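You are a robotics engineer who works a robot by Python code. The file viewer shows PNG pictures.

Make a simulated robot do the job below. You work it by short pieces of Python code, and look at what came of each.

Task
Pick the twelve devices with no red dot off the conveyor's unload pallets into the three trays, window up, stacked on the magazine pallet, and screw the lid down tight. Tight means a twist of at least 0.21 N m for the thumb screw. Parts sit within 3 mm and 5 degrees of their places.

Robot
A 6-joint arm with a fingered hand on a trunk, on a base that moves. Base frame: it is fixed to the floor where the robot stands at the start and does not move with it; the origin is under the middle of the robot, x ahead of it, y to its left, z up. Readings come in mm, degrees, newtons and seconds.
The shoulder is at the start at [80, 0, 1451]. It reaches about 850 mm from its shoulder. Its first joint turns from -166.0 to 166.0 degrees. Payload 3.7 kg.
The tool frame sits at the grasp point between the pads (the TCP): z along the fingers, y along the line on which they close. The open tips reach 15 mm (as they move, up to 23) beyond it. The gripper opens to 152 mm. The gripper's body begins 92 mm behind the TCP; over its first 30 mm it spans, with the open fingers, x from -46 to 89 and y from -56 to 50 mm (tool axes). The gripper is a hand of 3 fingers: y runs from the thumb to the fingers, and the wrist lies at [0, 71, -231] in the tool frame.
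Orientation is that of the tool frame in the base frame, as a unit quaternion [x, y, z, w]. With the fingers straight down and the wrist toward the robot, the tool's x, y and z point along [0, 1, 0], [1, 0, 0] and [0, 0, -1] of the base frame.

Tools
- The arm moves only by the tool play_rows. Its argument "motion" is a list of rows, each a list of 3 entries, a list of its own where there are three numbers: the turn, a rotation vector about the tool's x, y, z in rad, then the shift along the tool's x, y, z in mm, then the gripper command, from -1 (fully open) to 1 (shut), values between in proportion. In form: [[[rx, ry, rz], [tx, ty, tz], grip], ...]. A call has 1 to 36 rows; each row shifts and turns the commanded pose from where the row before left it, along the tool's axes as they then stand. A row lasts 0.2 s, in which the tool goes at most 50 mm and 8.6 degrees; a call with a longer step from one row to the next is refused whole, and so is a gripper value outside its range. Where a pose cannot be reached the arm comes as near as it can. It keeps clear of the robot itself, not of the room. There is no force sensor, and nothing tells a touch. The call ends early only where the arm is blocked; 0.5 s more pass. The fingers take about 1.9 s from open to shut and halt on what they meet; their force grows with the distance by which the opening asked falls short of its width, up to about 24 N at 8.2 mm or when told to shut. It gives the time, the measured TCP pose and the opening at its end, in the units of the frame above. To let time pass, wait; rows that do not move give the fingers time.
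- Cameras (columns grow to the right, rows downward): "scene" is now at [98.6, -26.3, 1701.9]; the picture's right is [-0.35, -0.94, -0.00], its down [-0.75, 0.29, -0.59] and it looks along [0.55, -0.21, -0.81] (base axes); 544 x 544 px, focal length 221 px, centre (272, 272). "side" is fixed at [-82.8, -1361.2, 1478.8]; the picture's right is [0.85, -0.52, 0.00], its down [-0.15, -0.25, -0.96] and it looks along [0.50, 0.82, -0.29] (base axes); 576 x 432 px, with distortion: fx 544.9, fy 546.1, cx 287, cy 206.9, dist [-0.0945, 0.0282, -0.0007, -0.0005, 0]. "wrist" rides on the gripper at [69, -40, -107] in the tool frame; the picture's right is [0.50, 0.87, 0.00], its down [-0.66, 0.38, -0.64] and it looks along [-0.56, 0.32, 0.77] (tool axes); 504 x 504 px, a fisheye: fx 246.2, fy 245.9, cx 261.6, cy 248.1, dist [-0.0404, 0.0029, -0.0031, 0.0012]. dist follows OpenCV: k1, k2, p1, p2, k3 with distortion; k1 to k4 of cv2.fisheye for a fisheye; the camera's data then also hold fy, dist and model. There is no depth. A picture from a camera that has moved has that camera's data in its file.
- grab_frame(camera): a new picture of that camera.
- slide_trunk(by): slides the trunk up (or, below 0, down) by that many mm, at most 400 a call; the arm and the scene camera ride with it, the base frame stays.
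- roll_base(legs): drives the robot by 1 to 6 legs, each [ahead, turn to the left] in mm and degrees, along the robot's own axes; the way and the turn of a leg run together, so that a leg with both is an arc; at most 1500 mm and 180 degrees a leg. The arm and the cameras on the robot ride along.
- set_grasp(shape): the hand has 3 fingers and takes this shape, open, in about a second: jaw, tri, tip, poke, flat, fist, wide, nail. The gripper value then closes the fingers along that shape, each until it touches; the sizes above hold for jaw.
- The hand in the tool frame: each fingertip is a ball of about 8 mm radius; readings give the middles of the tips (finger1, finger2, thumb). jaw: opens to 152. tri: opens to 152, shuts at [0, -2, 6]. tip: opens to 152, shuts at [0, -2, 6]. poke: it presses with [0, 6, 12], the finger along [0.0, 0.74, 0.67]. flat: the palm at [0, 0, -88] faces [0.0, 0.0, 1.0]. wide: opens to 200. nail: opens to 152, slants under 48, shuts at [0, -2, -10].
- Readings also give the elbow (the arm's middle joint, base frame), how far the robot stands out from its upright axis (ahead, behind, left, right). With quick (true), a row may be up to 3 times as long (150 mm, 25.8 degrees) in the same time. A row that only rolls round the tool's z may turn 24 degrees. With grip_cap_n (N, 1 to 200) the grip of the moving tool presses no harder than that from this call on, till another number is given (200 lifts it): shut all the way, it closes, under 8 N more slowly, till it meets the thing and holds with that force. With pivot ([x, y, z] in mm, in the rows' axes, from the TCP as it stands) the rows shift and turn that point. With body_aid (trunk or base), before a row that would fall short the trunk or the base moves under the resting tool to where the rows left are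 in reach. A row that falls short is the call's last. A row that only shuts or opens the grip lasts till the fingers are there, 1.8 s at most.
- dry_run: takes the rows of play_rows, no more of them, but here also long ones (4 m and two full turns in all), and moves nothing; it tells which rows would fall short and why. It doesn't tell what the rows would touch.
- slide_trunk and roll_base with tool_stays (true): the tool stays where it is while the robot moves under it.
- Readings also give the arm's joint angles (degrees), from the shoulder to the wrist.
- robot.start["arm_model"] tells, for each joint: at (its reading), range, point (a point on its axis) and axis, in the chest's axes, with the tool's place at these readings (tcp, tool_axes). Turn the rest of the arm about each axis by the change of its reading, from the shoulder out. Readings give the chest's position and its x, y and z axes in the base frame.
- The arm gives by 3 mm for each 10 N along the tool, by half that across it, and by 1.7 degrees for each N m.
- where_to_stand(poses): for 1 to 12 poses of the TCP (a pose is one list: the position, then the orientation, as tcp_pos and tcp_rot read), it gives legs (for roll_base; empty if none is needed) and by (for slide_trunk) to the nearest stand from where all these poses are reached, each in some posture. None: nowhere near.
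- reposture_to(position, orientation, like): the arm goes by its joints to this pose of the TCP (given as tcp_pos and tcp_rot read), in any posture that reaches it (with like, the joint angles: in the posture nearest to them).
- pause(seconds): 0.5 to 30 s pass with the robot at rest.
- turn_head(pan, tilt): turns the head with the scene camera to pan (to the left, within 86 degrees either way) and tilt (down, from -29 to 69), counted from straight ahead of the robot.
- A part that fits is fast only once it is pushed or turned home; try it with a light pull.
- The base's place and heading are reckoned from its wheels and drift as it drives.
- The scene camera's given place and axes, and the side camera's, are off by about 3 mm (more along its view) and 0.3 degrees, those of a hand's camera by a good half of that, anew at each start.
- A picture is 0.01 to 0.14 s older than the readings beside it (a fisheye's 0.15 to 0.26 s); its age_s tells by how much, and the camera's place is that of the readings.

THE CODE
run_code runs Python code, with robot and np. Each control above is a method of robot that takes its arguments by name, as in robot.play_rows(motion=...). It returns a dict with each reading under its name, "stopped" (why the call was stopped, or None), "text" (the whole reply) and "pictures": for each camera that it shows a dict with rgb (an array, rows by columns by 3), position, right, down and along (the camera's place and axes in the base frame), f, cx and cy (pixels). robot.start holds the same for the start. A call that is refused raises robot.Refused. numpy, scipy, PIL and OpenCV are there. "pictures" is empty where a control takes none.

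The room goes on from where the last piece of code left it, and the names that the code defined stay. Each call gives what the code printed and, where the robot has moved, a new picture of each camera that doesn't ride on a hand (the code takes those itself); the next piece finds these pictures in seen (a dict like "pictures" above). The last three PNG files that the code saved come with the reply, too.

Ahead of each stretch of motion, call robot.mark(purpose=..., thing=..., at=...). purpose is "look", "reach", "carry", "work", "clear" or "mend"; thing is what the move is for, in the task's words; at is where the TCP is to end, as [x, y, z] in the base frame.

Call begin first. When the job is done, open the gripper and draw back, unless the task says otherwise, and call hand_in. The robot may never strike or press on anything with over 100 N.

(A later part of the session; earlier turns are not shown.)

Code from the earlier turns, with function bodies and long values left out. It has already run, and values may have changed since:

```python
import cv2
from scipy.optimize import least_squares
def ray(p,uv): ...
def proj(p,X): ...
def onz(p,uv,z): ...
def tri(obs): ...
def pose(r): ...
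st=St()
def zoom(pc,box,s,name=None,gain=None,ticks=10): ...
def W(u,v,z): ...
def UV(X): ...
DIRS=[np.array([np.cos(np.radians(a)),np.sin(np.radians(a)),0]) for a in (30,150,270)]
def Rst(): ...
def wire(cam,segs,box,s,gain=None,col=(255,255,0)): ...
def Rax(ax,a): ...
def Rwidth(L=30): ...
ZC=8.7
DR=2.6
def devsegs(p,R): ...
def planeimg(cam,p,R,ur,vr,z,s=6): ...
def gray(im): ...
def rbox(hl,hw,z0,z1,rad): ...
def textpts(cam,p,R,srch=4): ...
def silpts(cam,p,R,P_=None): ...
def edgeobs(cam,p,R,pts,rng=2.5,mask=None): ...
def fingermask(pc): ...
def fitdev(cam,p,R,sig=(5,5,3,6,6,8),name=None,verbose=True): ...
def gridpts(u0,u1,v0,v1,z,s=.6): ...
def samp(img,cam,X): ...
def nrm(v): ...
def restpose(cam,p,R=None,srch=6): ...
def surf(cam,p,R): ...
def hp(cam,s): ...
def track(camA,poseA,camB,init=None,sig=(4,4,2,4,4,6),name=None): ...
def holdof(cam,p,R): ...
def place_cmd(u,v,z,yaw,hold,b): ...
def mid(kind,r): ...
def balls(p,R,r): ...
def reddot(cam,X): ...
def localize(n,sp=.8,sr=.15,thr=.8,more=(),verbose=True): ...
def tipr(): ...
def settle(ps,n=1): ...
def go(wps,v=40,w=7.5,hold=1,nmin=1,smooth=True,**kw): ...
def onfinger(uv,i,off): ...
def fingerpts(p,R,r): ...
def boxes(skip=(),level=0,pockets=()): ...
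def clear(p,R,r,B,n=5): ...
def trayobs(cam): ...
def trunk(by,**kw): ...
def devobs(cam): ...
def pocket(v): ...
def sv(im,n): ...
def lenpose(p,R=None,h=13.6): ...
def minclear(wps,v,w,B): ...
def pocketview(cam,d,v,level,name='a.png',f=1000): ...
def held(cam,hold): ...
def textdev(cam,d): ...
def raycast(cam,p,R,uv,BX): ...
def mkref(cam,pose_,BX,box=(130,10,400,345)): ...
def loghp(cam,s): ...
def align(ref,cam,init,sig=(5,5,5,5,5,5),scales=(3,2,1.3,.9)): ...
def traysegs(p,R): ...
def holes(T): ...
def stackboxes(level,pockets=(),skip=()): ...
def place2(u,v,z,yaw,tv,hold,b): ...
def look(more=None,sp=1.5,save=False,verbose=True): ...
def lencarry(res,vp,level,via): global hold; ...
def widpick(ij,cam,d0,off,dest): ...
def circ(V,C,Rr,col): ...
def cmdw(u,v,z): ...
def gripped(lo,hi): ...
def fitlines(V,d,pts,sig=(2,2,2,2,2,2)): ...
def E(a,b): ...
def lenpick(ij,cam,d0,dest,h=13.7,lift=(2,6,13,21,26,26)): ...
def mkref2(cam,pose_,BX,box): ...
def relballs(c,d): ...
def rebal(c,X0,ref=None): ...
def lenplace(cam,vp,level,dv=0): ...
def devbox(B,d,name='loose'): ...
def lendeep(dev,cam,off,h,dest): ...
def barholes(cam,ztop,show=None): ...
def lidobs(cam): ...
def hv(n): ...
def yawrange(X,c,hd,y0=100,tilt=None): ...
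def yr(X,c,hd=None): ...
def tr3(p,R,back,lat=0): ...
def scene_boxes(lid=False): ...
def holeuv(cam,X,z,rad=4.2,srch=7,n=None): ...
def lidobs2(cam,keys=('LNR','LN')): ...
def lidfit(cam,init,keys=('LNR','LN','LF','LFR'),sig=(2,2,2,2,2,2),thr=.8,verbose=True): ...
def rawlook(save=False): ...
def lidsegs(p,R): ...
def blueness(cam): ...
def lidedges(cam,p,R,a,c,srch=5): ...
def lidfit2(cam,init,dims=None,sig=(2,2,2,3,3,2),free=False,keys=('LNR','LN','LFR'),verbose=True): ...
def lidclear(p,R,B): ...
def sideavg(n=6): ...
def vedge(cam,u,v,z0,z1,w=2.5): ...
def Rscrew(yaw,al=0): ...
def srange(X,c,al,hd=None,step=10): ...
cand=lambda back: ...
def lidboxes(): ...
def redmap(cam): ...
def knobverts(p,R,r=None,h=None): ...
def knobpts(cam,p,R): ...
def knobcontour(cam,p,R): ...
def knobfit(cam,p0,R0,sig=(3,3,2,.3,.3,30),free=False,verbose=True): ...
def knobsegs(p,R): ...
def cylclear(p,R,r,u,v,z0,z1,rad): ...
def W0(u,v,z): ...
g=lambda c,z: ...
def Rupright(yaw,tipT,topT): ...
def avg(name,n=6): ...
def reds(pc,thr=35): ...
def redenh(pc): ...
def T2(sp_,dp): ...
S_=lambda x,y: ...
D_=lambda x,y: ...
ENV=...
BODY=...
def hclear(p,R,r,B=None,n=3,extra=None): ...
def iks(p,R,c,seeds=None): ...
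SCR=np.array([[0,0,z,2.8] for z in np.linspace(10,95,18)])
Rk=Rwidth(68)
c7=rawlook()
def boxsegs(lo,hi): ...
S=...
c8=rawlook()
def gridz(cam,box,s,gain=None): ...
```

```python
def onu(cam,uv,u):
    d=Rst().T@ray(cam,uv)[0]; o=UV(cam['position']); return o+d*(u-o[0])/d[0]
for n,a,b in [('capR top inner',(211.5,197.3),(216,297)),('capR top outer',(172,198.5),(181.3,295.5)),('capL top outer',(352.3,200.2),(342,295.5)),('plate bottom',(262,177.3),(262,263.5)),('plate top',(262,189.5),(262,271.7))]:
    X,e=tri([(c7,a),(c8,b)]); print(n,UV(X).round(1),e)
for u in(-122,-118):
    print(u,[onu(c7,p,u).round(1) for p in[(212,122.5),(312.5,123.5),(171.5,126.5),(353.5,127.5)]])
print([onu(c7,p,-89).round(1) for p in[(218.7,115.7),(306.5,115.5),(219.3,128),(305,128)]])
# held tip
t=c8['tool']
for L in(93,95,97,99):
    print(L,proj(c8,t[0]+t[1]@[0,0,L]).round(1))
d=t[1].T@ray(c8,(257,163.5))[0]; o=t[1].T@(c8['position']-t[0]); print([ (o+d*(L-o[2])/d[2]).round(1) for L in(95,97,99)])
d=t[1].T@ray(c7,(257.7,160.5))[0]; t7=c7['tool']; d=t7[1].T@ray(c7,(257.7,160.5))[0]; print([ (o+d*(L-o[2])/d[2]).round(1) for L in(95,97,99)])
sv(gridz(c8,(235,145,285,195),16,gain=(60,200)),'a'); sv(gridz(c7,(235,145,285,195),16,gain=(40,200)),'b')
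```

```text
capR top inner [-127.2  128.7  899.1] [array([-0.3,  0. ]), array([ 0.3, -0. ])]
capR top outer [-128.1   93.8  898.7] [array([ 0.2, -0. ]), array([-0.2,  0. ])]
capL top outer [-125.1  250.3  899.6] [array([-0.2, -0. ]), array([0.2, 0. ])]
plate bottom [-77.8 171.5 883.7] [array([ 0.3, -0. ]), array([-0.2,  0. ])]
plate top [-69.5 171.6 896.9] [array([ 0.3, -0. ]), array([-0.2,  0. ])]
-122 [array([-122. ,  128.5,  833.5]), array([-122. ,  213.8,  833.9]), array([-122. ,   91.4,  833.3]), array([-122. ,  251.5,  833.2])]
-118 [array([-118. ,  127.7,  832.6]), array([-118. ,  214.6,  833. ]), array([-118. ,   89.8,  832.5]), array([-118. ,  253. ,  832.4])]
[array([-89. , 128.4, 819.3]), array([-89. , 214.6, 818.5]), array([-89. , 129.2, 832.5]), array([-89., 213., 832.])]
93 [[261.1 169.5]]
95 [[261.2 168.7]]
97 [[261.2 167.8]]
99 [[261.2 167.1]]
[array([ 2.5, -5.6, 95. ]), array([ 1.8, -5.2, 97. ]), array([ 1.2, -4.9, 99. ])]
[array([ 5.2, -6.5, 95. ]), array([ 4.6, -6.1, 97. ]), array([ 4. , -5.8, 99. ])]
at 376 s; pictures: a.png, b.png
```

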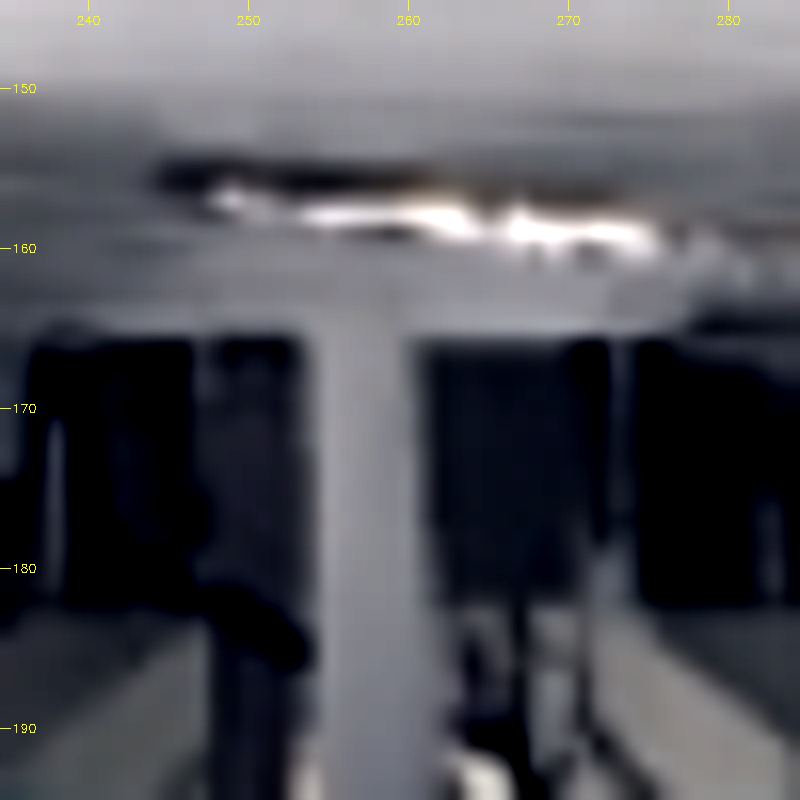

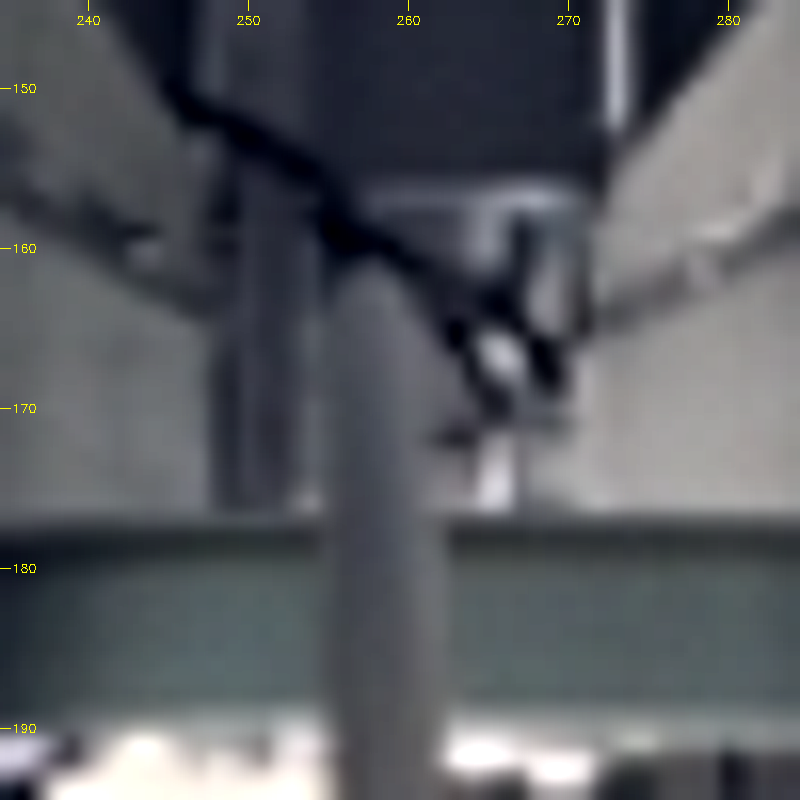

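```python
ENV['bench']=([-113,-400,740],[600,640,760.0]); ENV['cabinet']=([-95,-400,0],[600,600,741])
ENV['capL']=([-126,212.7,832.5],[-89,251,903]); ENV['capR']=([-127,91,832.5],[-89,129.2,903])
ENV['legL']=([-65,216,759],[-27,246,820]); ENV['legR']=([-67,96,759],[-28,125.5,820])
ENV['railL']=([-92,213,818],[600,255,912]); ENV['railR']=([-92,86,818],[600,129.2,912]); ENV['plate']=([-40,129,883],[64,212,907])
TIP=np.array([2,-5,97.]); Rm=pose(st.r)[1]; dRm=Rm@st.R.T
E2={k:v for k,v in ENV.items()}
for L in(72,70,68,66,64,62):
  R=dRm@Rwidth(L)
  for ut in(12,18,24):
    p=W(ut,167.4,763.5)-R@TIP
    print(L,ut,UV(p).round(1),hclear(p,R,13.6,n=4))
```

```text
72 12 [-78.6 170.8 798.5] [(14.3, 'bench', 0, 1.6), (19.2, 'legL', 0, 0.5), (20.5, 'legR', 2, 0.2), (21.8, 'railR', 2, 1.1)]
72 18 [-72.6 170.8 798.5] [(14.2, 'bench', 0, 1.8), (15.5, 'legL', 0, 0.8), (17.8, 'legR', 2, 0.5), (20.2, 'railR', 2, 1.2)]
72 24 [-66.6 170.8 798.5] [(11.7, 'legL', 0, 0.9), (13.6, 'bench', 2, 2.0), (15.2, 'legR', 2, 0.6), (18.9, 'railR', 2, 1.4)]
70 12 [-77.3 170.8 801.6] [(18.2, 'railR', 2, 1.1), (18.3, 'bench', 0, 1.0), (18.6, 'legL', 0, 0.5), (19.1, 'railL', 0, 1.2)]
70 18 [-71.3 170.8 801.6] [(14.9, 'legL', 0, 0.8), (16.3, 'railR', 2, 1.2), (17.4, 'legR', 2, 0.5), (17.4, 'railL', 0, 1.4)]
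70 24 [-65.3 170.8 801.6] [(11.2, 'legL', 0, 0.9), (14.8, 'legR', 2, 0.8), (14.8, 'railR', 2, 1.5), (15.8, 'capR', 2, 2.6)]
68 12 [-75.9 170.8 804.7] [(14.5, 'railR', 2, 1.2), (15.3, 'railL', 0, 1.2), (16.0, 'capR', 2, 2.4), (16.3, 'capL', 0, 2.4)]
68 18 [-69.9 170.8 804.7] [(12.3, 'railR', 2, 1.4), (13.0, 'capR', 2, 2.5), (13.3, 'railL', 0, 1.5), (13.4, 'capL', 0, 2.5)]
68 24 [-63.9 170.8 804.7] [(10.1, 'capR', 2, 2.6), (10.5, 'railR', 2, 1.5), (10.6, 'legL', 0, 1.0), (10.7, 'capL', 0, 2.6)]
66 12 [-74.4 170.9 807.8] [(10.6, 'capR', 2, 2.4), (10.9, 'capL', 0, 2.4), (10.9, 'railR', 2, 1.2), (11.4, 'railL', 0, 1.4)]
66 18 [-68.4 170.9 807.8] [(7.4, 'capR', 2, 2.5), (7.9, 'capL', 0, 2.5), (8.4, 'railR', 2, 1.4), (9.2, 'railL', 0, 1.5)]
66 24 [-62.4 170.9 807.8] [(4.4, 'capR', 2, 2.6), (5.1, 'capL', 0, 2.6), (6.3, 'railR', 2, 1.5), (7.1, 'railL', 0, 1.6)]
64 12 [-72.8 170.9 810.8] [(5.2, 'capR', 2, 2.4), (5.5, 'capL', 0, 2.4), (7.4, 'railR', 2, 1.2), (7.6, 'railL', 0, 1.4)]
64 18 [-66.8 170.9 810.8] [(1.9, 'capR', 2, 2.5), (2.5, 'capL', 0, 2.5), (4.6, 'railR', 2, 1.4), (5.1, 'railL', 0, 1.5)]
64 24 [-60.8 170.9 810.8] [(-1.1, 'capR', 2, 2.6), (-0.3, 'capL', 0, 2.6), (2.2, 'railR', 2, 1.5), (2.8, 'railL', 0, 1.6)]
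62 12 [-71.1 170.9 813.7] [(-0.2, 'capR', 2, 2.4), (0.2, 'capL', 0, 2.4), (3.9, 'railL', 0, 1.4), (4.3, 'railR', 2, 1.4)]
62 18 [-65.1 170.9 813.7] [(-3.5, 'capR', 2, 2.5), (-2.8, 'capL', 0, 2.5), (0.9, 'railR', 2, 1.5), (1.1, 'railL', 0, 1.5)]
62 24 [-59.1 170.9 813.7] [(-6.0, 'capR', 2, 2.6), (-5.1, 'capL', 0, 2.5), (-2.1, 'railR', 2, 1.6), (-1.5, 'railL', 0, 1.6)]
at 376 s; pictures: none, as the robot has not moved
```

```python
off=UV(pose(st.r)[0])-UV(st.p); print(off)
def RK(u,v,z,L): return (W(u-off[0],v-off[1],z-off[2]),Rwidth(L),None)
for u,z,L in[(-150,812,70),(-115,809,72),(-90,808,73),(-70,807,73),(-68,807,73),(-68,805,70),(-68,804.7,68)]:
    R=dRm@Rwidth(L); p=W(u,171,z); print(u,z,L,'tip',UV(p+R@TIP).round(1),hclear(p,R,13.6,n=3))
robot.mark(purpose='mend',thing='dropped thumb screw',at=W(-68,171,805).tolist())
go([RK(-150,171,812,71),RK(-108,171,809,73)],v=15,w=3,hold=2)
c9=rawlook(); c9['rgb']=avg('wrist',5)['rgb']
print(UV(c9['position']),UV(c9['tool'][0]),UV(c9['tool'][0]+c9['tool'][1]@TIP))
S=sum([boxsegs(*ENV[k]) for k in('capL','capR','legL','legR')],[])+[(W(-113,0,760),W(-113,340,760)),(W(3.2,147.3,762.5),W(-7.1,219,772.3))]
sv(wire(c9,S,np.array([100,60,420,330]),4),'a'); sv(gridz(c9,(185,115,345,215),8),'b')
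```

```text
[ 1.35 -1.52 -0.5 ]
-150 812 70 tip [-60.7 167.6 773.9] [(33.2, 'capR', 1, 0.2), (33.3, 'capL', 1, 0.1), (41.9, 'bench', 0, 0.0)]
-115 809 72 tip [-24.4 167.6 774. ] [(25.8, 'capR', 2, 1.1), (27.2, 'bench', 0, 0.5), (27.2, 'capL', 0, 1.1)]
-90 808 73 tip [  1.2 167.6 774.6] [(18.1, 'railL', 0, 0.9), (18.7, 'railR', 2, 0.8), (23.2, 'capR', 2, 1.6)]
-70 807 73 tip [ 21.2 167.6 773.6] [(12.5, 'railR', 2, 1.4), (13.3, 'railL', 0, 1.4), (13.6, 'legL', 0, 0.8)]
-68 807 73 tip [ 23.2 167.6 773.6] [(11.9, 'railR', 2, 1.4), (12.3, 'legL', 0, 0.9), (12.8, 'railL', 0, 1.5)]
-68 805 70 tip [ 21.3 167.6 766.9] [(12.4, 'railR', 2, 1.4), (12.7, 'legL', 0, 0.9), (13.3, 'railL', 0, 1.5)]
-68 804.7 68 tip [ 19.9 167.6 763.5] [(11.8, 'railR', 2, 1.4), (12.2, 'capR', 2, 2.6), (12.6, 'capL', 0, 2.5)]
rows 10 maxerr 0.0 qmin [-65.  -4.   0.  63. -59. -97.  32.] qmax [-52.   5.   0.  80. -50. -82.  34.] lowest elbow [ -34. -352. 1038.]
t 378.5 tcp [ 360.6 -224.9  807.3] yaw 75.1 z [ 0.95 -0.08 -0.3 ] err [ 0.47 -1.44 -2.2 ] [0.06 0.43 0.08] gap 22.8 stop None
  q [-51.1, 4.6, 0.0, 62.8, -58.5, -81.2, 33.1] chest [-117.8, -355.0, 1381.0] tips [[11.7, 7.1, 3.5], [-9.6, 6.5, 2.1], [-0.3, -13.9, 3.3]]
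w186
[-235.47  171.34  763.82] [-108.75  171.13  807.3 ] [-17.47 167.94 774.19]
at 379 s; pictures: scene, side, a.png, b.png
```

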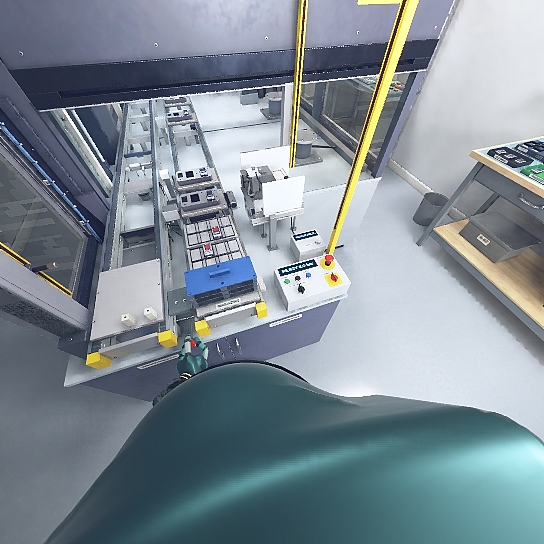

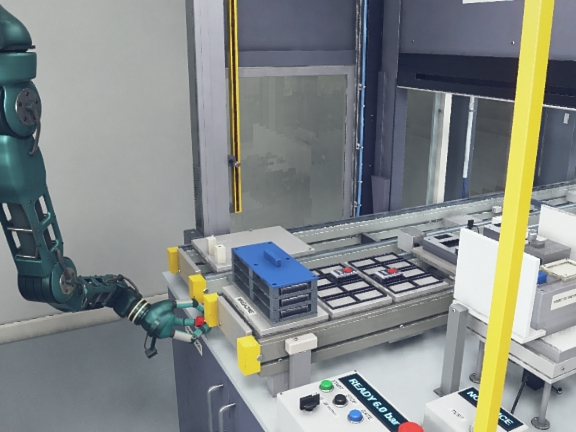

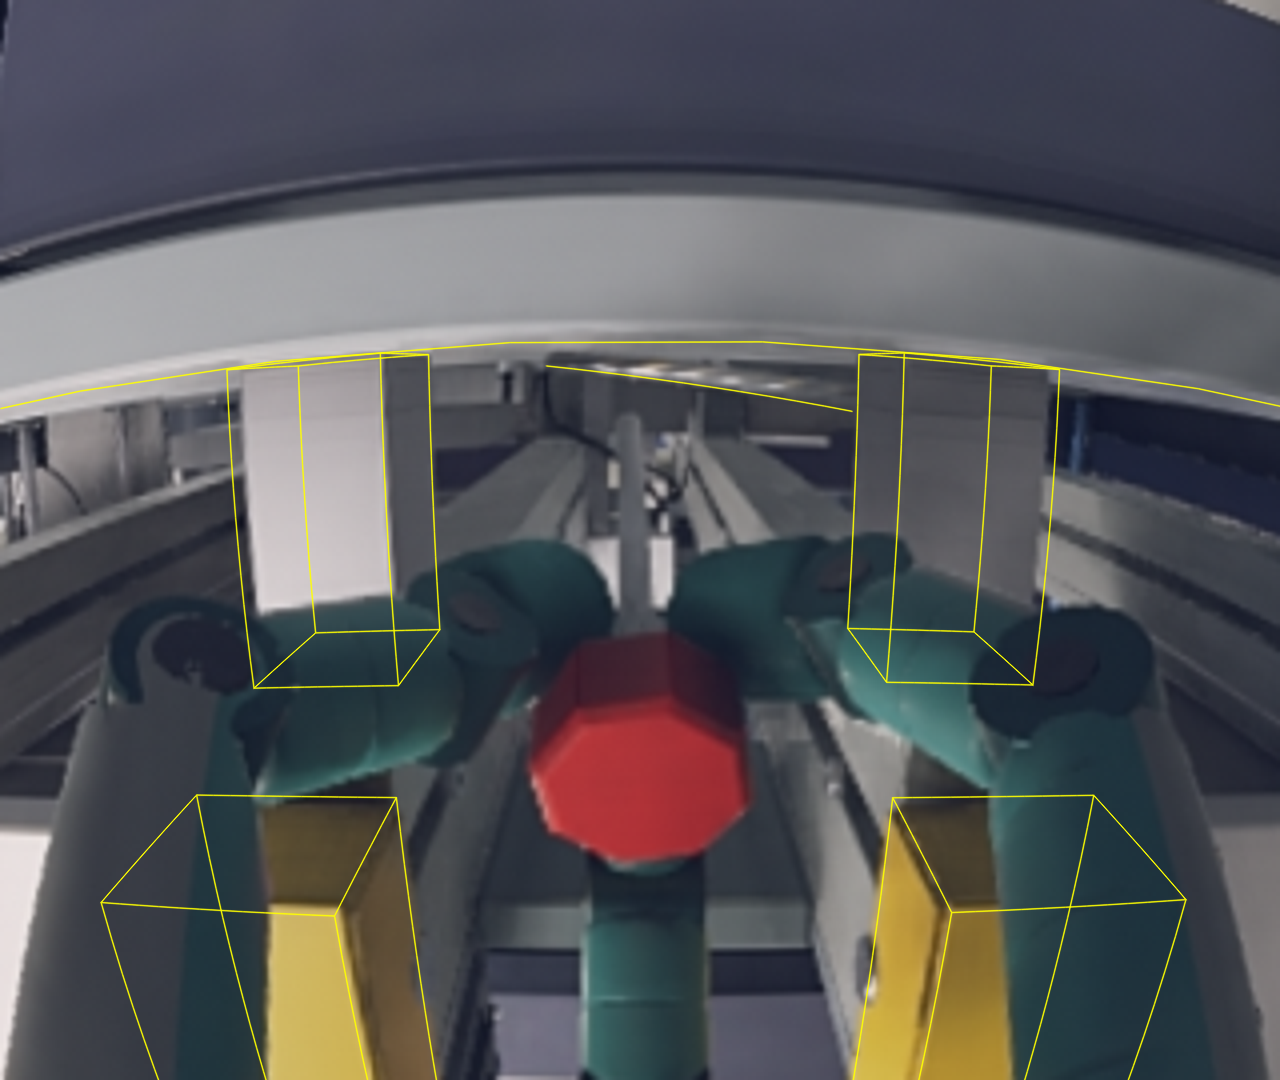

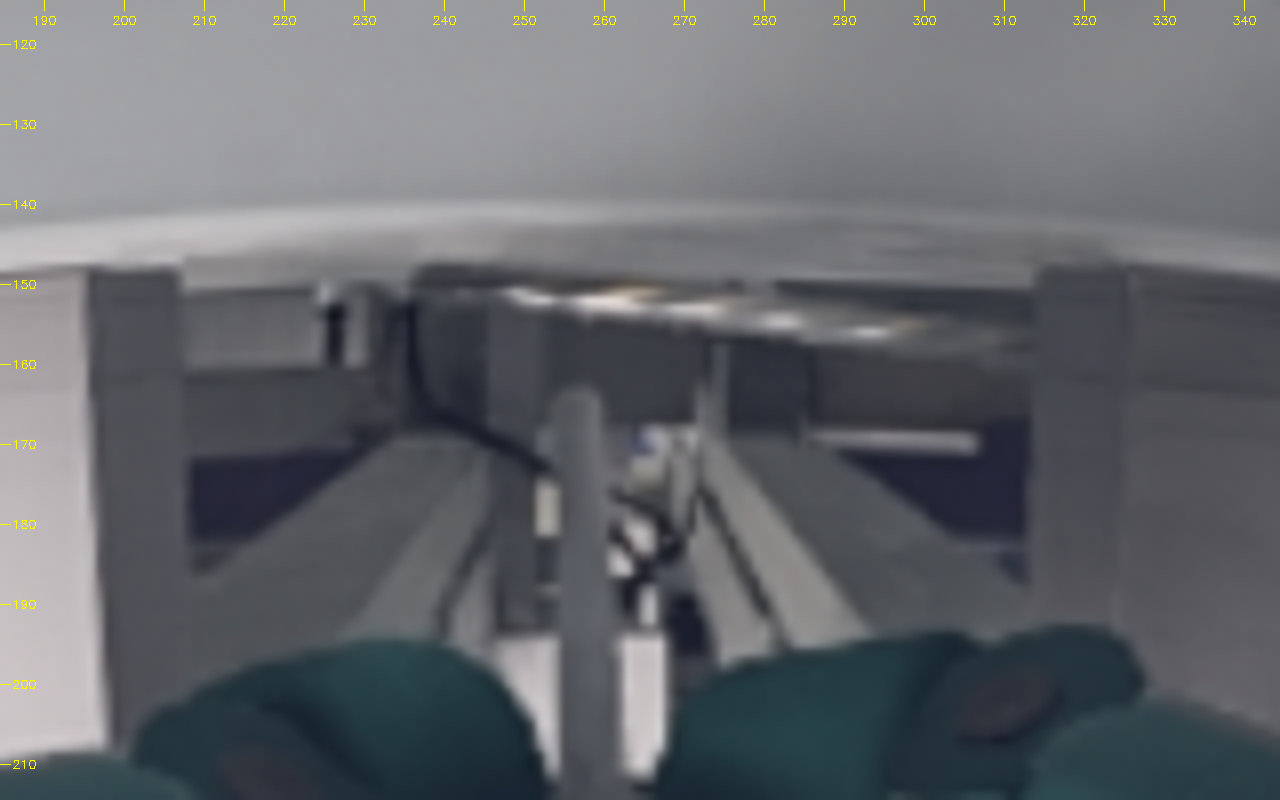

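```python
for n,a,b,c in [('tip',(244.5,92.8),(244.3,155.7),(236.5,149.5)),('legR rear inner',(225.5,85),(224,153.5),(207,148.3)),('legL rear inner',(298.5,85.5),(299,153.5),(314.3,147.7)),('legL front inner',(303.5,75.5),(304.5,150.5),(325.5,147.5)),('legR front inner',(220.5,75),(219,150.5),(195.5,148))]:
    X,e=tri([(c7,a),(c8,b),(c9,c)]); print(n,UV(X).round(1),e)
t=c9['tool']; d=t[1].T@ray(c9,(256.7,165.3))[0]; o=t[1].T@(c9['position']-t[0]); TIP=o+d*(97-o[2])/d[2]; print(TIP)
off=UV(pose(st.r)[0])-UV(st.p); dRm=pose(st.r)[1]@st.R.T; print(off)
go([RK(-66,171.2,806,73)],v=12,w=3,hold=2)
c10=rawlook(); c10['rgb']=avg('wrist',5)['rgb']
print(UV(c10['position']),UV(c10['tool'][0]),UV(c10['tool'][0]+c10['tool'][1]@TIP))
sv(wire(c10,S,np.array([100,60,420,330]),4),'a'); sv(gridz(c10,(185,115,345,215),8),'b')
```

```text
tip [  6.4 147.2 761.6] [array([0.4, 0.1]), array([-0.2, -0.5]), array([-0.2,  0.6])]
legR rear inner [-25.5 124.9 760. ] [array([0.2, 0.2]), array([ 0.1, -1. ]), array([-0.4,  1.1])]
legL rear inner [-23.8 216.8 759.5] [array([-0.1,  0.2]), array([ 0.1, -0.9]), array([0.1, 1. ])]
legL front inner [-60.1 217.4 759.3] [array([-0.2,  0.1]), array([ 0.1, -0.7]), array([0.2, 0.8])]
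legR front inner [-61.2 124.3 759.8] [array([0.5, 0.2]), array([-0.3, -0.8]), array([-0.3,  1. ])]
[ 0.19 -4.62 97.  ]
[ 0.6  -1.39 -2.2 ]
rows 7 maxerr 0.0 qmin [-51.   5.   0.  55. -61. -81.  33.] qmax [-45.  10.   0.  62. -59. -76.  33.] lowest elbow [   7. -311. 1044.]
t 380.4 tcp [ 403.7 -228.8  805.7] yaw 75.1 z [ 0.95 -0.08 -0.3 ] err [ 0.99 -1.58 -2.5 ] [0.06 0.43 0.08] gap 22.7 stop None
  q [-44.9, 10.4, 0.0, 54.4, -60.9, -75.0, 32.4] chest [-117.8, -355.0, 1381.0] tips [[11.7, 7.1, 3.5], [-10.6, 6.0, 3.5], [-0.3, -13.9, 3.3]]
w187
[-192.19  171.31  762.22] [-65.47 171.1  805.7 ] [ 26.33 167.34 774.27]
at 380 s; pictures: scene, side, a.png, b.png
```

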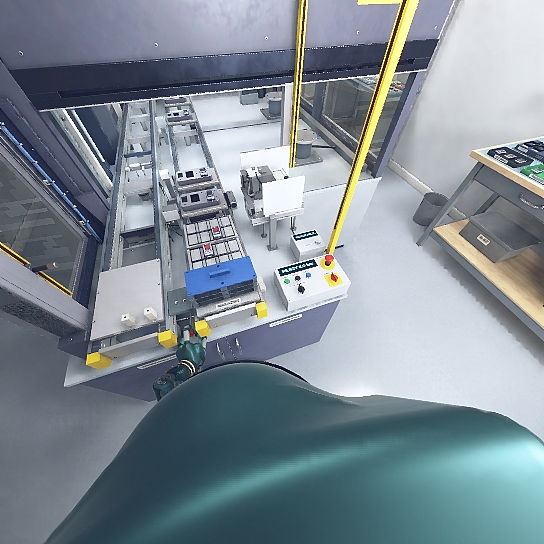

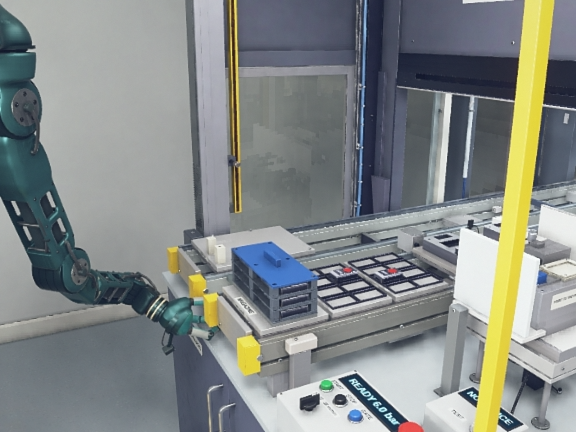

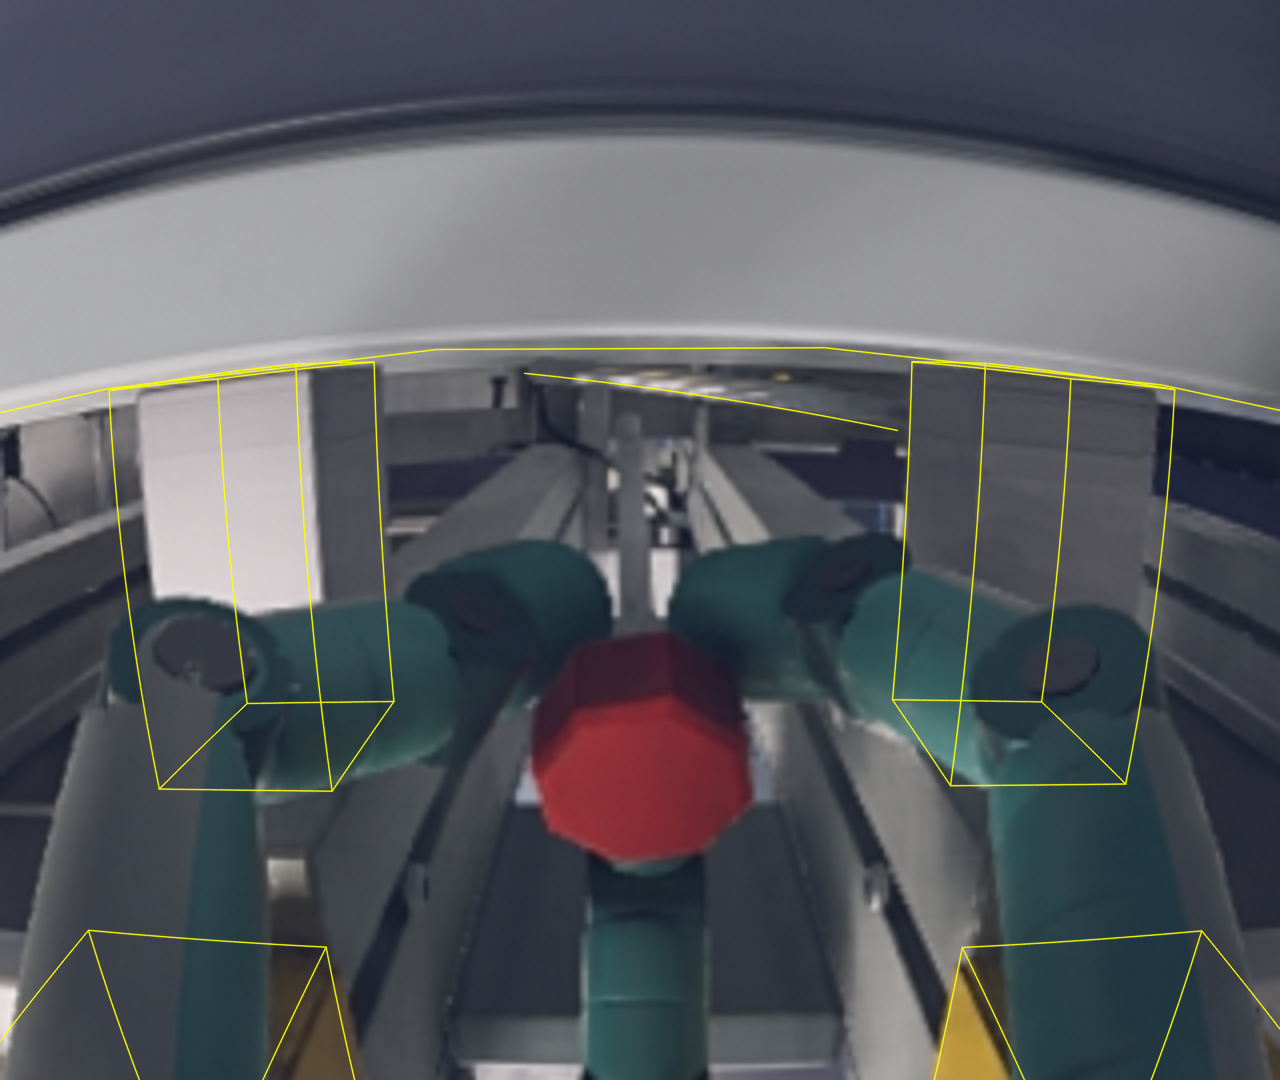

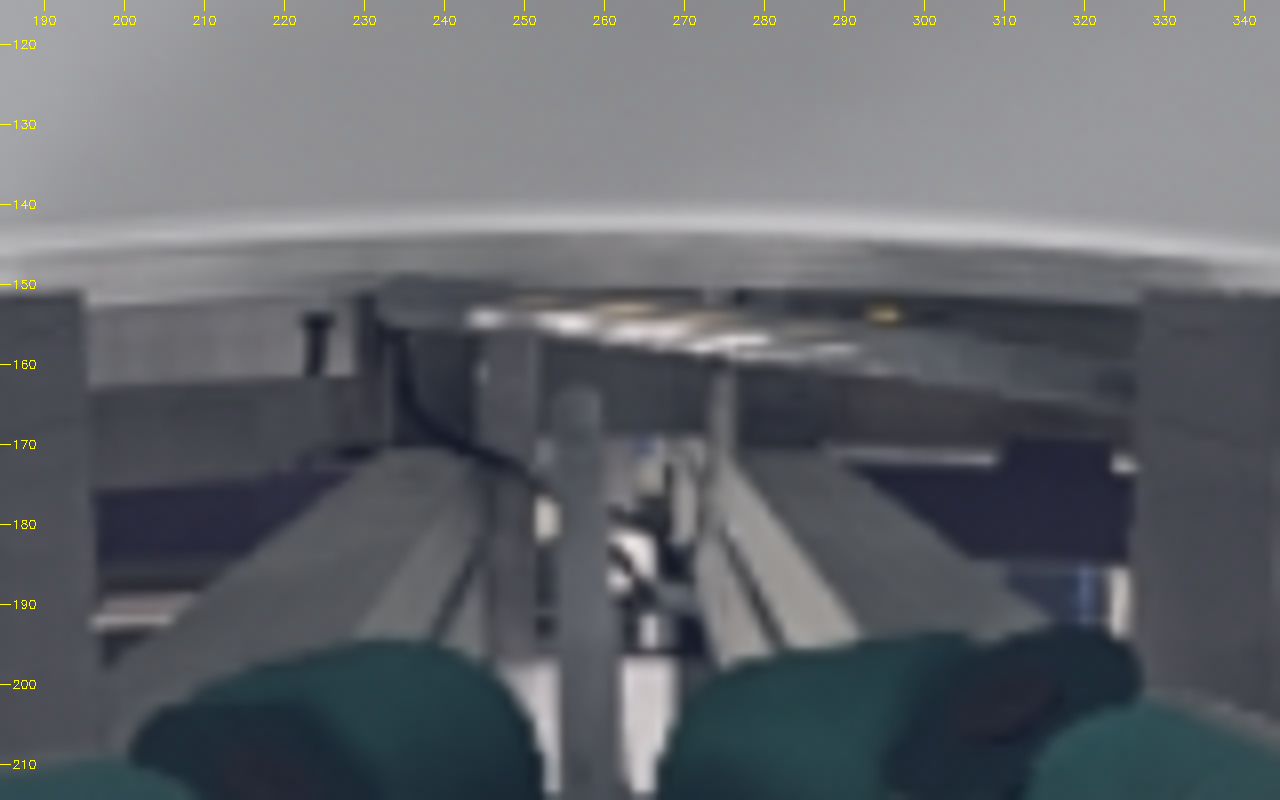

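```python
def fitline(obs,x0):
    def f(x):
        A=W(x[0],x[1],x[2]); a=np.radians(x[3]); B=W(x[0]+88*np.sin(a),x[1]+88*np.cos(a),x[2]+88*x[4]); out=[]
        for cam,tip,pts in obs:
            L=proj(cam,np.linspace(A,B,400))
            if tip is not None: out+=list(L[0]-tip)
            for p in pts: out.append(np.interp(p[0],L[:,0],L[:,1])-p[1])
        return np.r_[out,(x[4]-.095)/.01]
    r=least_squares(f,x0); print(r.x.round(2),r.fun.round(1)); return r.x
x=fitline([(c7,(244.5,92.8),[(270,94.6),(297,97.8)]),(c8,(244.3,155.7),[(270,157.7),(297,161.7)]),(c9,(236.5,149.5),[(280,153),(312,157)]),(c10,(231.5,152),[(280,155.8),(324,162.5)])],[5,147,762,0,.1])
for L,z in[(68,803.5),(67,804.5),(67,805),(66,806.5)]:
    R=dRm@Rwidth(L); p=W(-62,171,z); print(z,L,'tip',UV(p+R@TIP).round(1),hclear(p,R,13.6,n=3))
```

```text
[  6.85 147.4  761.49  -1.12   0.09] [ 0.6  0.2  0.2  0.2 -0.1 -0.5 -0.2 -1.   0.   0.5  0.8  1.  -0.3 -0.4 -0.1 -0.6 -0. ]
803.5 68 tip [ 26.7 167.2 764.2] [(9.2, 'legL', 0, 1.0), (10.9, 'capR', 2, 2.6), (11.1, 'capL', 0, 2.6)]
804.5 67 tip [ 26.  167.2 763.6] [(8.7, 'capR', 2, 2.6), (9.0, 'capL', 0, 2.6), (9.3, 'legL', 0, 1.0)]
805 67 tip [ 26.  167.2 764.1] [(8.3, 'capR', 2, 2.6), (8.5, 'capL', 0, 2.6), (9.3, 'legL', 0, 1.0)]
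806.5 66 tip [ 25.3 167.2 764.1] [(5.7, 'capR', 2, 2.6), (6.1, 'capL', 0, 2.6), (7.6, 'railR', 2, 1.5)]
at 380 s; pictures: none, as the robot has not moved
```

```python
off=UV(pose(st.r)[0])-UV(st.p); dRm=pose(st.r)[1]@st.R.T; print(off)
ENV['bench']=([-112,-400,740],[600,640,759.0]); ENV['legL']=([-62,216,758],[-23,246,820]); ENV['legR']=([-62,96,758],[-24,125.3,820])
go([RK(-62,171.5,801.8,68)],v=4,w=1.5,hold=2)
def rk():
    c=rawlook(); c['rgb']=avg('wrist',5)['rgb']; print('cam',UV(c['position']),'tcp',UV(c['tool'][0]),'tip',UV(c['tool'][0]+c['tool'][1]@TIP)); sv(gridz(c,(170,100,370,225),6),'b'); return c
c11=rk(); print(hclear(*pose(st.r),13.6))
```

```text
[ 1.13 -1.48 -2.5 ]
rows 7 maxerr 0.0 qmin [-45.  10.   0.  55. -60. -77.  25.] qmax [-44.  11.   0.  58. -56. -76.  32.] lowest elbow [  33. -296. 1052.]
t 382.3 tcp [ 405.7 -229.4  802.8] yaw 72.6 z [ 0.92 -0.08 -0.38] err [-0.51 -2.26 -1.5 ] [0.   0.45 0.11] gap 22.7 stop None
  q [-43.3, 10.6, 0.0, 57.9, -56.3, -76.2, 24.5] chest [-117.8, -354.9, 1381.0] tips [[11.7, 7.1, 3.5], [-10.6, 6.0, 3.5], [-0.3, -13.9, 3.3]]
w188
cam [-193.46  170.77  770.55] tcp [-63.43 170.69 802.8 ] tip [ 25.29 166.93 763.48]
[(11.9, 'capR', 2, 2.6), (12.2, 'legL', 0, 0.9), (12.3, 'railR', 2, 1.5)]
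at 382 s; pictures: scene, side, b.png
```

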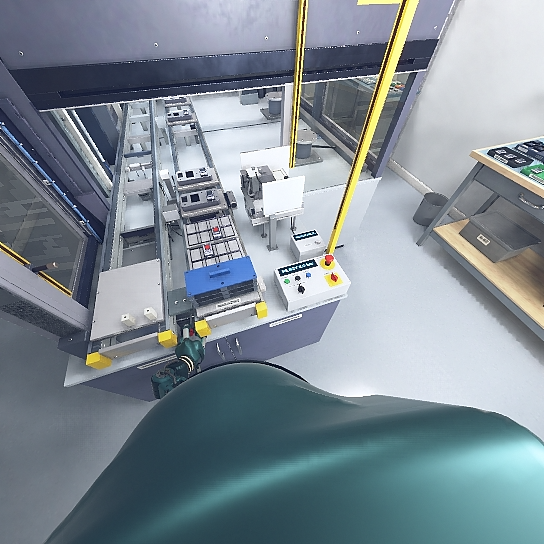

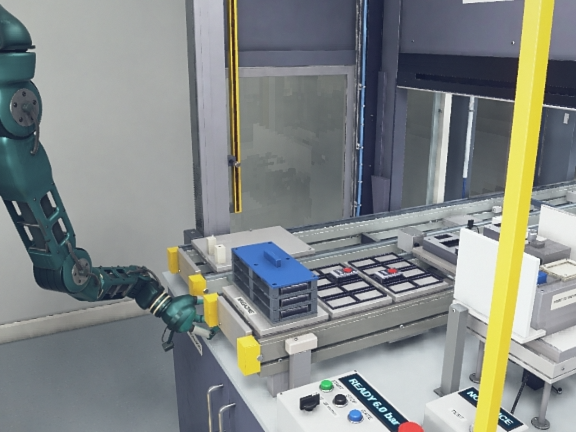

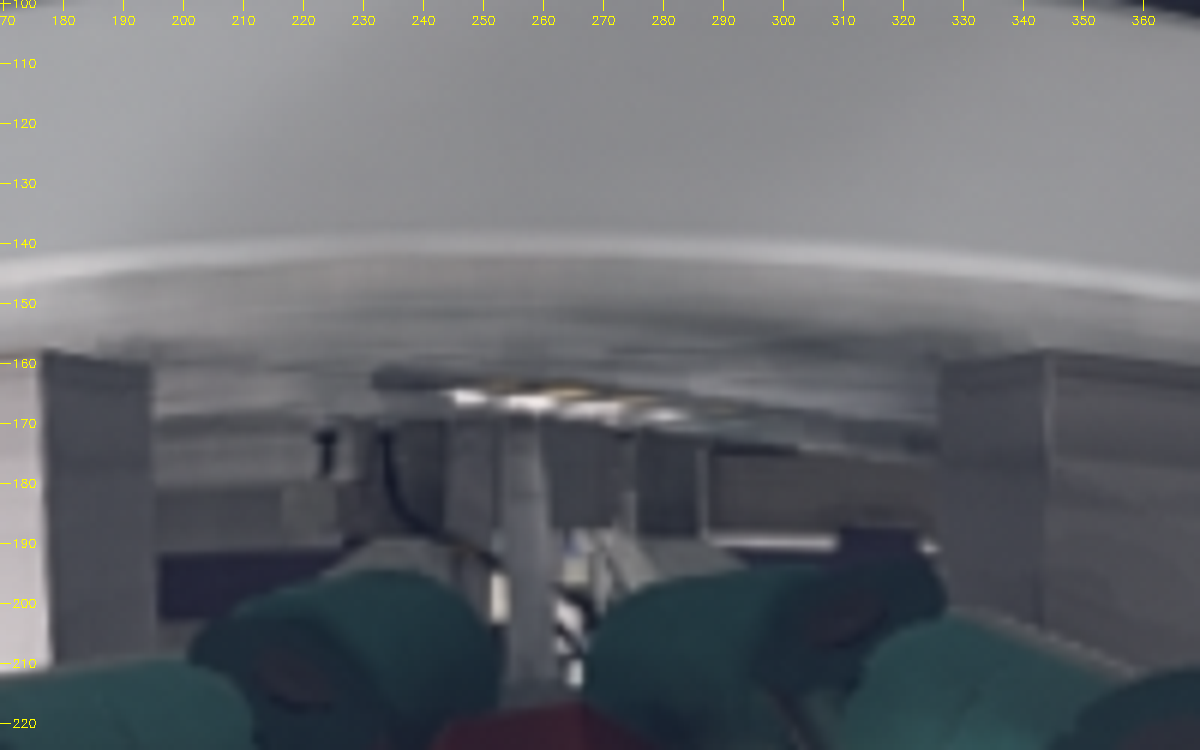

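```python
off=UV(pose(st.r)[0])-UV(st.p); print(off)
robot.mark(purpose='mend',thing='dropped thumb screw',at=W(-98,172,803).tolist())
go([RK(-98,172.5,802.8,68)],v=6,w=1.5,hold=2)
c12=rk(); sv(cv2.resize(c12['rgb'],None,fx=2,fy=2,interpolation=cv2.INTER_CUBIC),'a')
```

```text
[-0.3 -2.3 -1.5]
rows 9 maxerr 0.0 qmin [-49.   6.   0.  59. -56. -81.  25.] qmax [-44.  10.   0.  64. -55. -77.  26.] lowest elbow [  12. -309. 1045.]
t 384.6 tcp [ 372.8 -223.5  803.4] yaw 72.7 z [ 0.92 -0.08 -0.38] err [ 0.86 -1.26 -0.9 ] [0.03 0.41 0.27] gap 22.5 stop None
  q [-48.0, 6.1, 0.0, 64.0, -54.8, -80.7, 25.7] chest [-117.8, -355.0, 1381.0] tips [[11.7, 7.1, 3.5], [-10.6, 6.0, 3.5], [-0.3, -13.9, 3.3]]
w189
cam [-226.73  173.37  771.06] tcp [-96.72 173.62 803.4 ] tip [ -7.97 170.12 764.14]
at 385 s; pictures: scene, side, b.png, a.png
```

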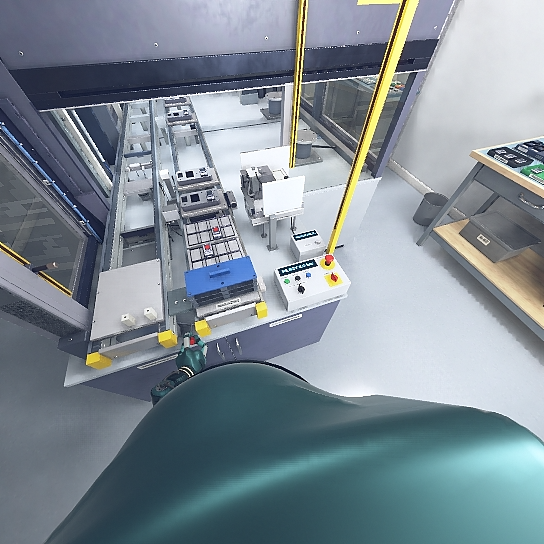

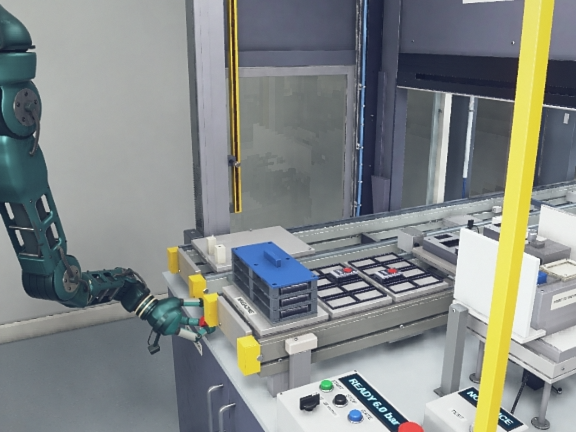

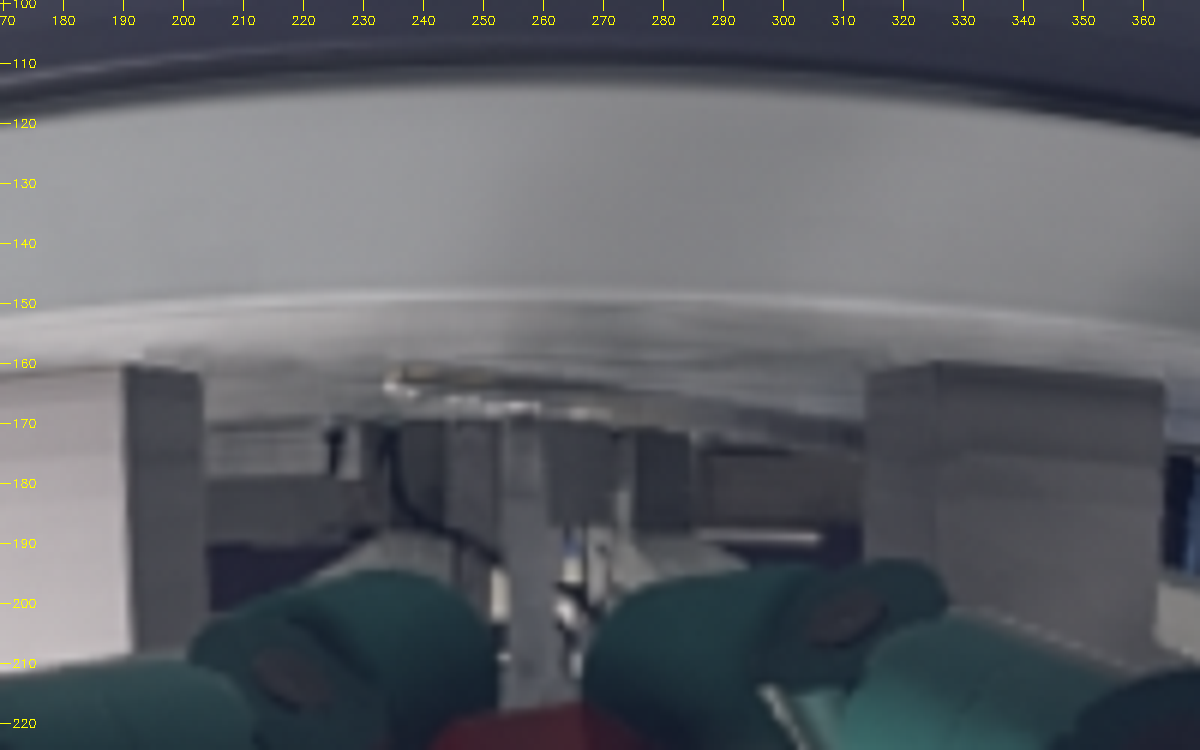

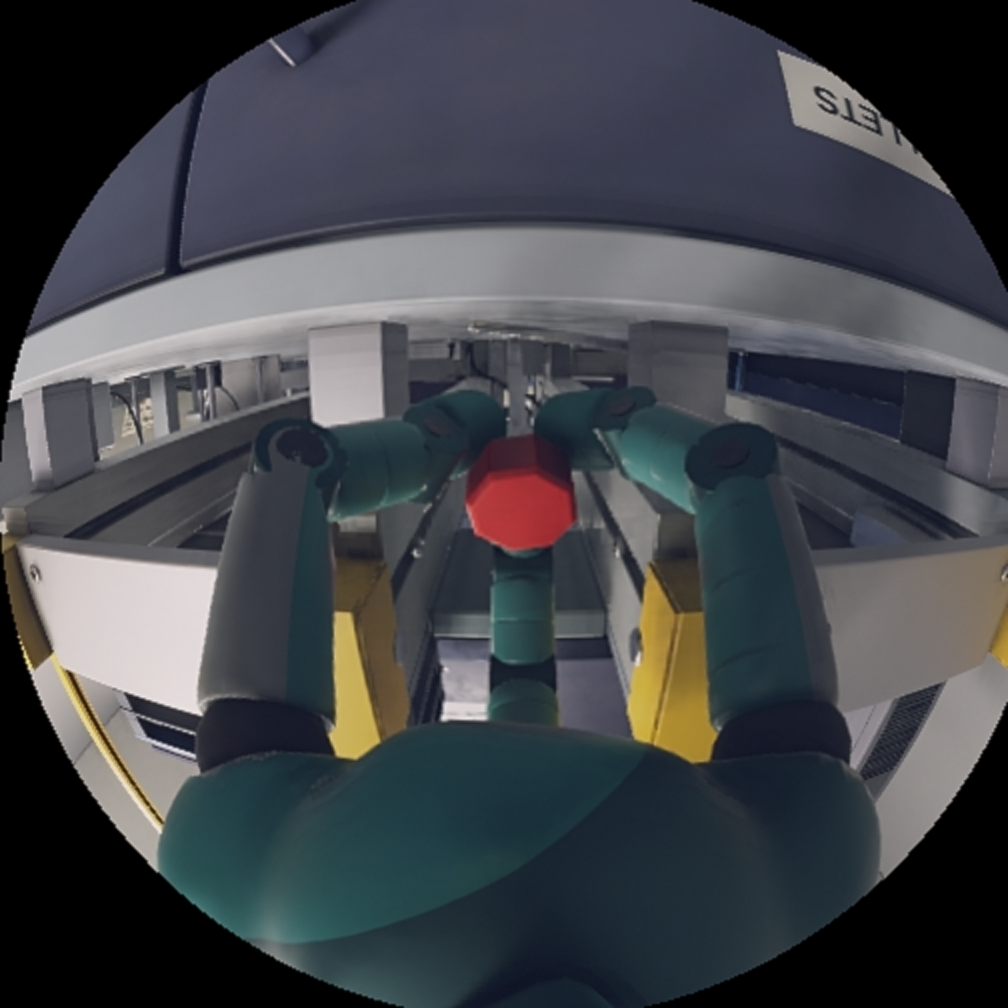

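```python
print(DIRS,DR,ZC)
E3={k:v for k,v in ENV.items() if k!='bench'}
def pinchpose(u,v,L,psi,r,zb=769.7):
    R=Rax([0,0,1],psi)@Rwidth(L); B=balls(np.zeros(3),R,r); m=(B[0]+B[2])/2; return W(u,v,zb)-m,R
def benchclear(p,R,r):
    F=fingerpts(p,R,np.broadcast_to(r,3))[:-2]; F=F[F[:,5]>.2]; F=np.vstack([F,np.c_[BODY@R.T+p,np.zeros(len(BODY)),np.full(len(BODY),4),np.zeros(len(BODY))]]); X=UV(F[:,:3]); lo,hi=ENV['bench']
    d=np.linalg.norm(np.maximum(0,np.maximum(np.array(lo)-X,X-np.array(hi))),axis=1)-F[:,3]; return d.min()
for D in(60,68):
  for th in(40,50,60,70,80):
    a=np.radians(th); u,v=-21-(D-9)*np.sin(a),214-(D-9)*np.cos(a); best=[]
    for L in(45,50,55,60):
        for psi in range(0,50,5):
            if abs(90-th-psi)>30: continue
            cl=[hclear(*pinchpose(u,v,L,psi,r),r,B=E3,n=1)[0] for r in(9,17)]; bc=benchclear(*pinchpose(u,v,L,psi,9),9)
            best.append((min(cl)[0] if bc>0 else -99,L,psi,min(cl)[1:],round(bc,1)))
    print(D,th,round(u),round(v),sorted(best)[::-1][:2])
```

```text
[array([0.87, 0.5 , 0.  ]), array([-0.87,  0.5 ,  0.  ]), array([-0., -1.,  0.])] 2.6 8.7
60 40 -54 175 [(0.0, 60, 20, ('capR', 4, 0.0), np.float64(0.2)), (0.0, 55, 20, ('capR', 4, 0.0), np.float64(0.6))]
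60 50 -60 181 [(0.7, 60, 10, ('capR', 4, 0.0), np.float64(0.2)), (0.0, 60, 30, ('capR', 4, 0.0), np.float64(0.2))]
60 60 -65 188 [(1.9, 60, 10, ('legL', 0, 0.0), np.float64(0.2)), (1.9, 55, 10, ('legL', 0, 0.0), np.float64(0.6))]
60 70 -69 197 [(1.1, 60, 15, ('legL', 0, 0.0), np.float64(0.2)), (1.1, 55, 15, ('legL', 0, 0.0), np.float64(0.6))]
60 80 -71 205 [(-4.4, 60, 10, ('railL', 1, 1.0), np.float64(0.2)), (-4.5, 60, 5, ('railL', 1, 2.0), np.float64(0.2))]
68 40 -59 169 [(0.0, 60, 20, ('capR', 4, 0.0), np.float64(0.2)), (0.0, 55, 20, ('capR', 4, 0.0), np.float64(0.6))]
68 50 -66 176 [(2.3, 60, 10, ('capR', 4, 0.0), np.float64(0.2)), (0.0, 60, 30, ('capR', 4, 0.0), np.float64(0.2))]
68 60 -72 184 [(9.2, 60, 10, ('legL', 0, 0.0), np.float64(0.2)), (8.1, 60, 5, ('legL', 0, 0.0), np.float64(0.2))]
68 70 -76 194 [(6.9, 60, 10, ('railL', 1, 1.0), np.float64(0.2)), (6.3, 60, 15, ('railL', 1, 0.9), np.float64(0.2))]
68 80 -79 204 [(-3.0, 60, 10, ('railL', 1, 1.0), np.float64(0.2)), (-3.5, 60, 5, ('capL', 1, 2.0), np.float64(0.2))]
at 385 s; pictures: none, as the robot has not moved
```

```python
off=UV(pose(st.r)[0])-UV(st.p); print(off, UV(pose(st.r)[0]))
for v in(160,165,185,190,195): print(v,hclear(W(-105,v,802.5),dRm@Rk,13.6,n=2))
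go([RK(-111,166.5,802.4,68)],v=4,w=1.5,hold=2)
c13=rk(); print(onz(c13,(233,163),761.5))
```

```text
[ 0.97 -1.18 -0.9 ] [-96.72 173.62 803.4 ]
160 [(17.2, 'capR', 1, 2.0), (20.4, 'railR', 1, 0.4)]
165 [(21.3, 'bench', 0, 0.8), (22.2, 'capR', 1, 2.0)]
185 [(14.3, 'capL', 1, 2.0), (17.6, 'railL', 1, 0.4)]
190 [(9.3, 'capL', 1, 2.0), (12.6, 'railL', 1, 0.2)]
195 [(4.3, 'capL', 1, 2.0), (7.6, 'railL', 1, 0.2)]
rows 8 maxerr 0.0 qmin [-50.   4.   0.  64. -55. -83.  26.] qmax [-49.   6.   0.  67. -55. -81.  27.] lowest elbow [   1. -319. 1043.]
t 386.7 tcp [ 357.7 -229.6  800.9] yaw 72.6 z [ 0.92 -0.08 -0.38] err [ 0.62 -1.55 -2.4 ] [0.08 0.27 0.13] gap 22.5 stop None
  q [-49.3, 3.6, 0.0, 66.9, -54.5, -81.9, 26.1] chest [-117.8, -354.9, 1381.0] tips [[11.7, 7.1, 3.5], [-10.6, 6.0, 3.5], [-0.3, -13.9, 3.3]]
w190
cam [-241.15  166.28  768.26] tcp [-111.22  166.19  800.9 ] tip [-22.38 162.53 761.84]
[[ 392.84 -251.53  761.5 ]]
at 387 s; pictures: scene, side, b.png
```

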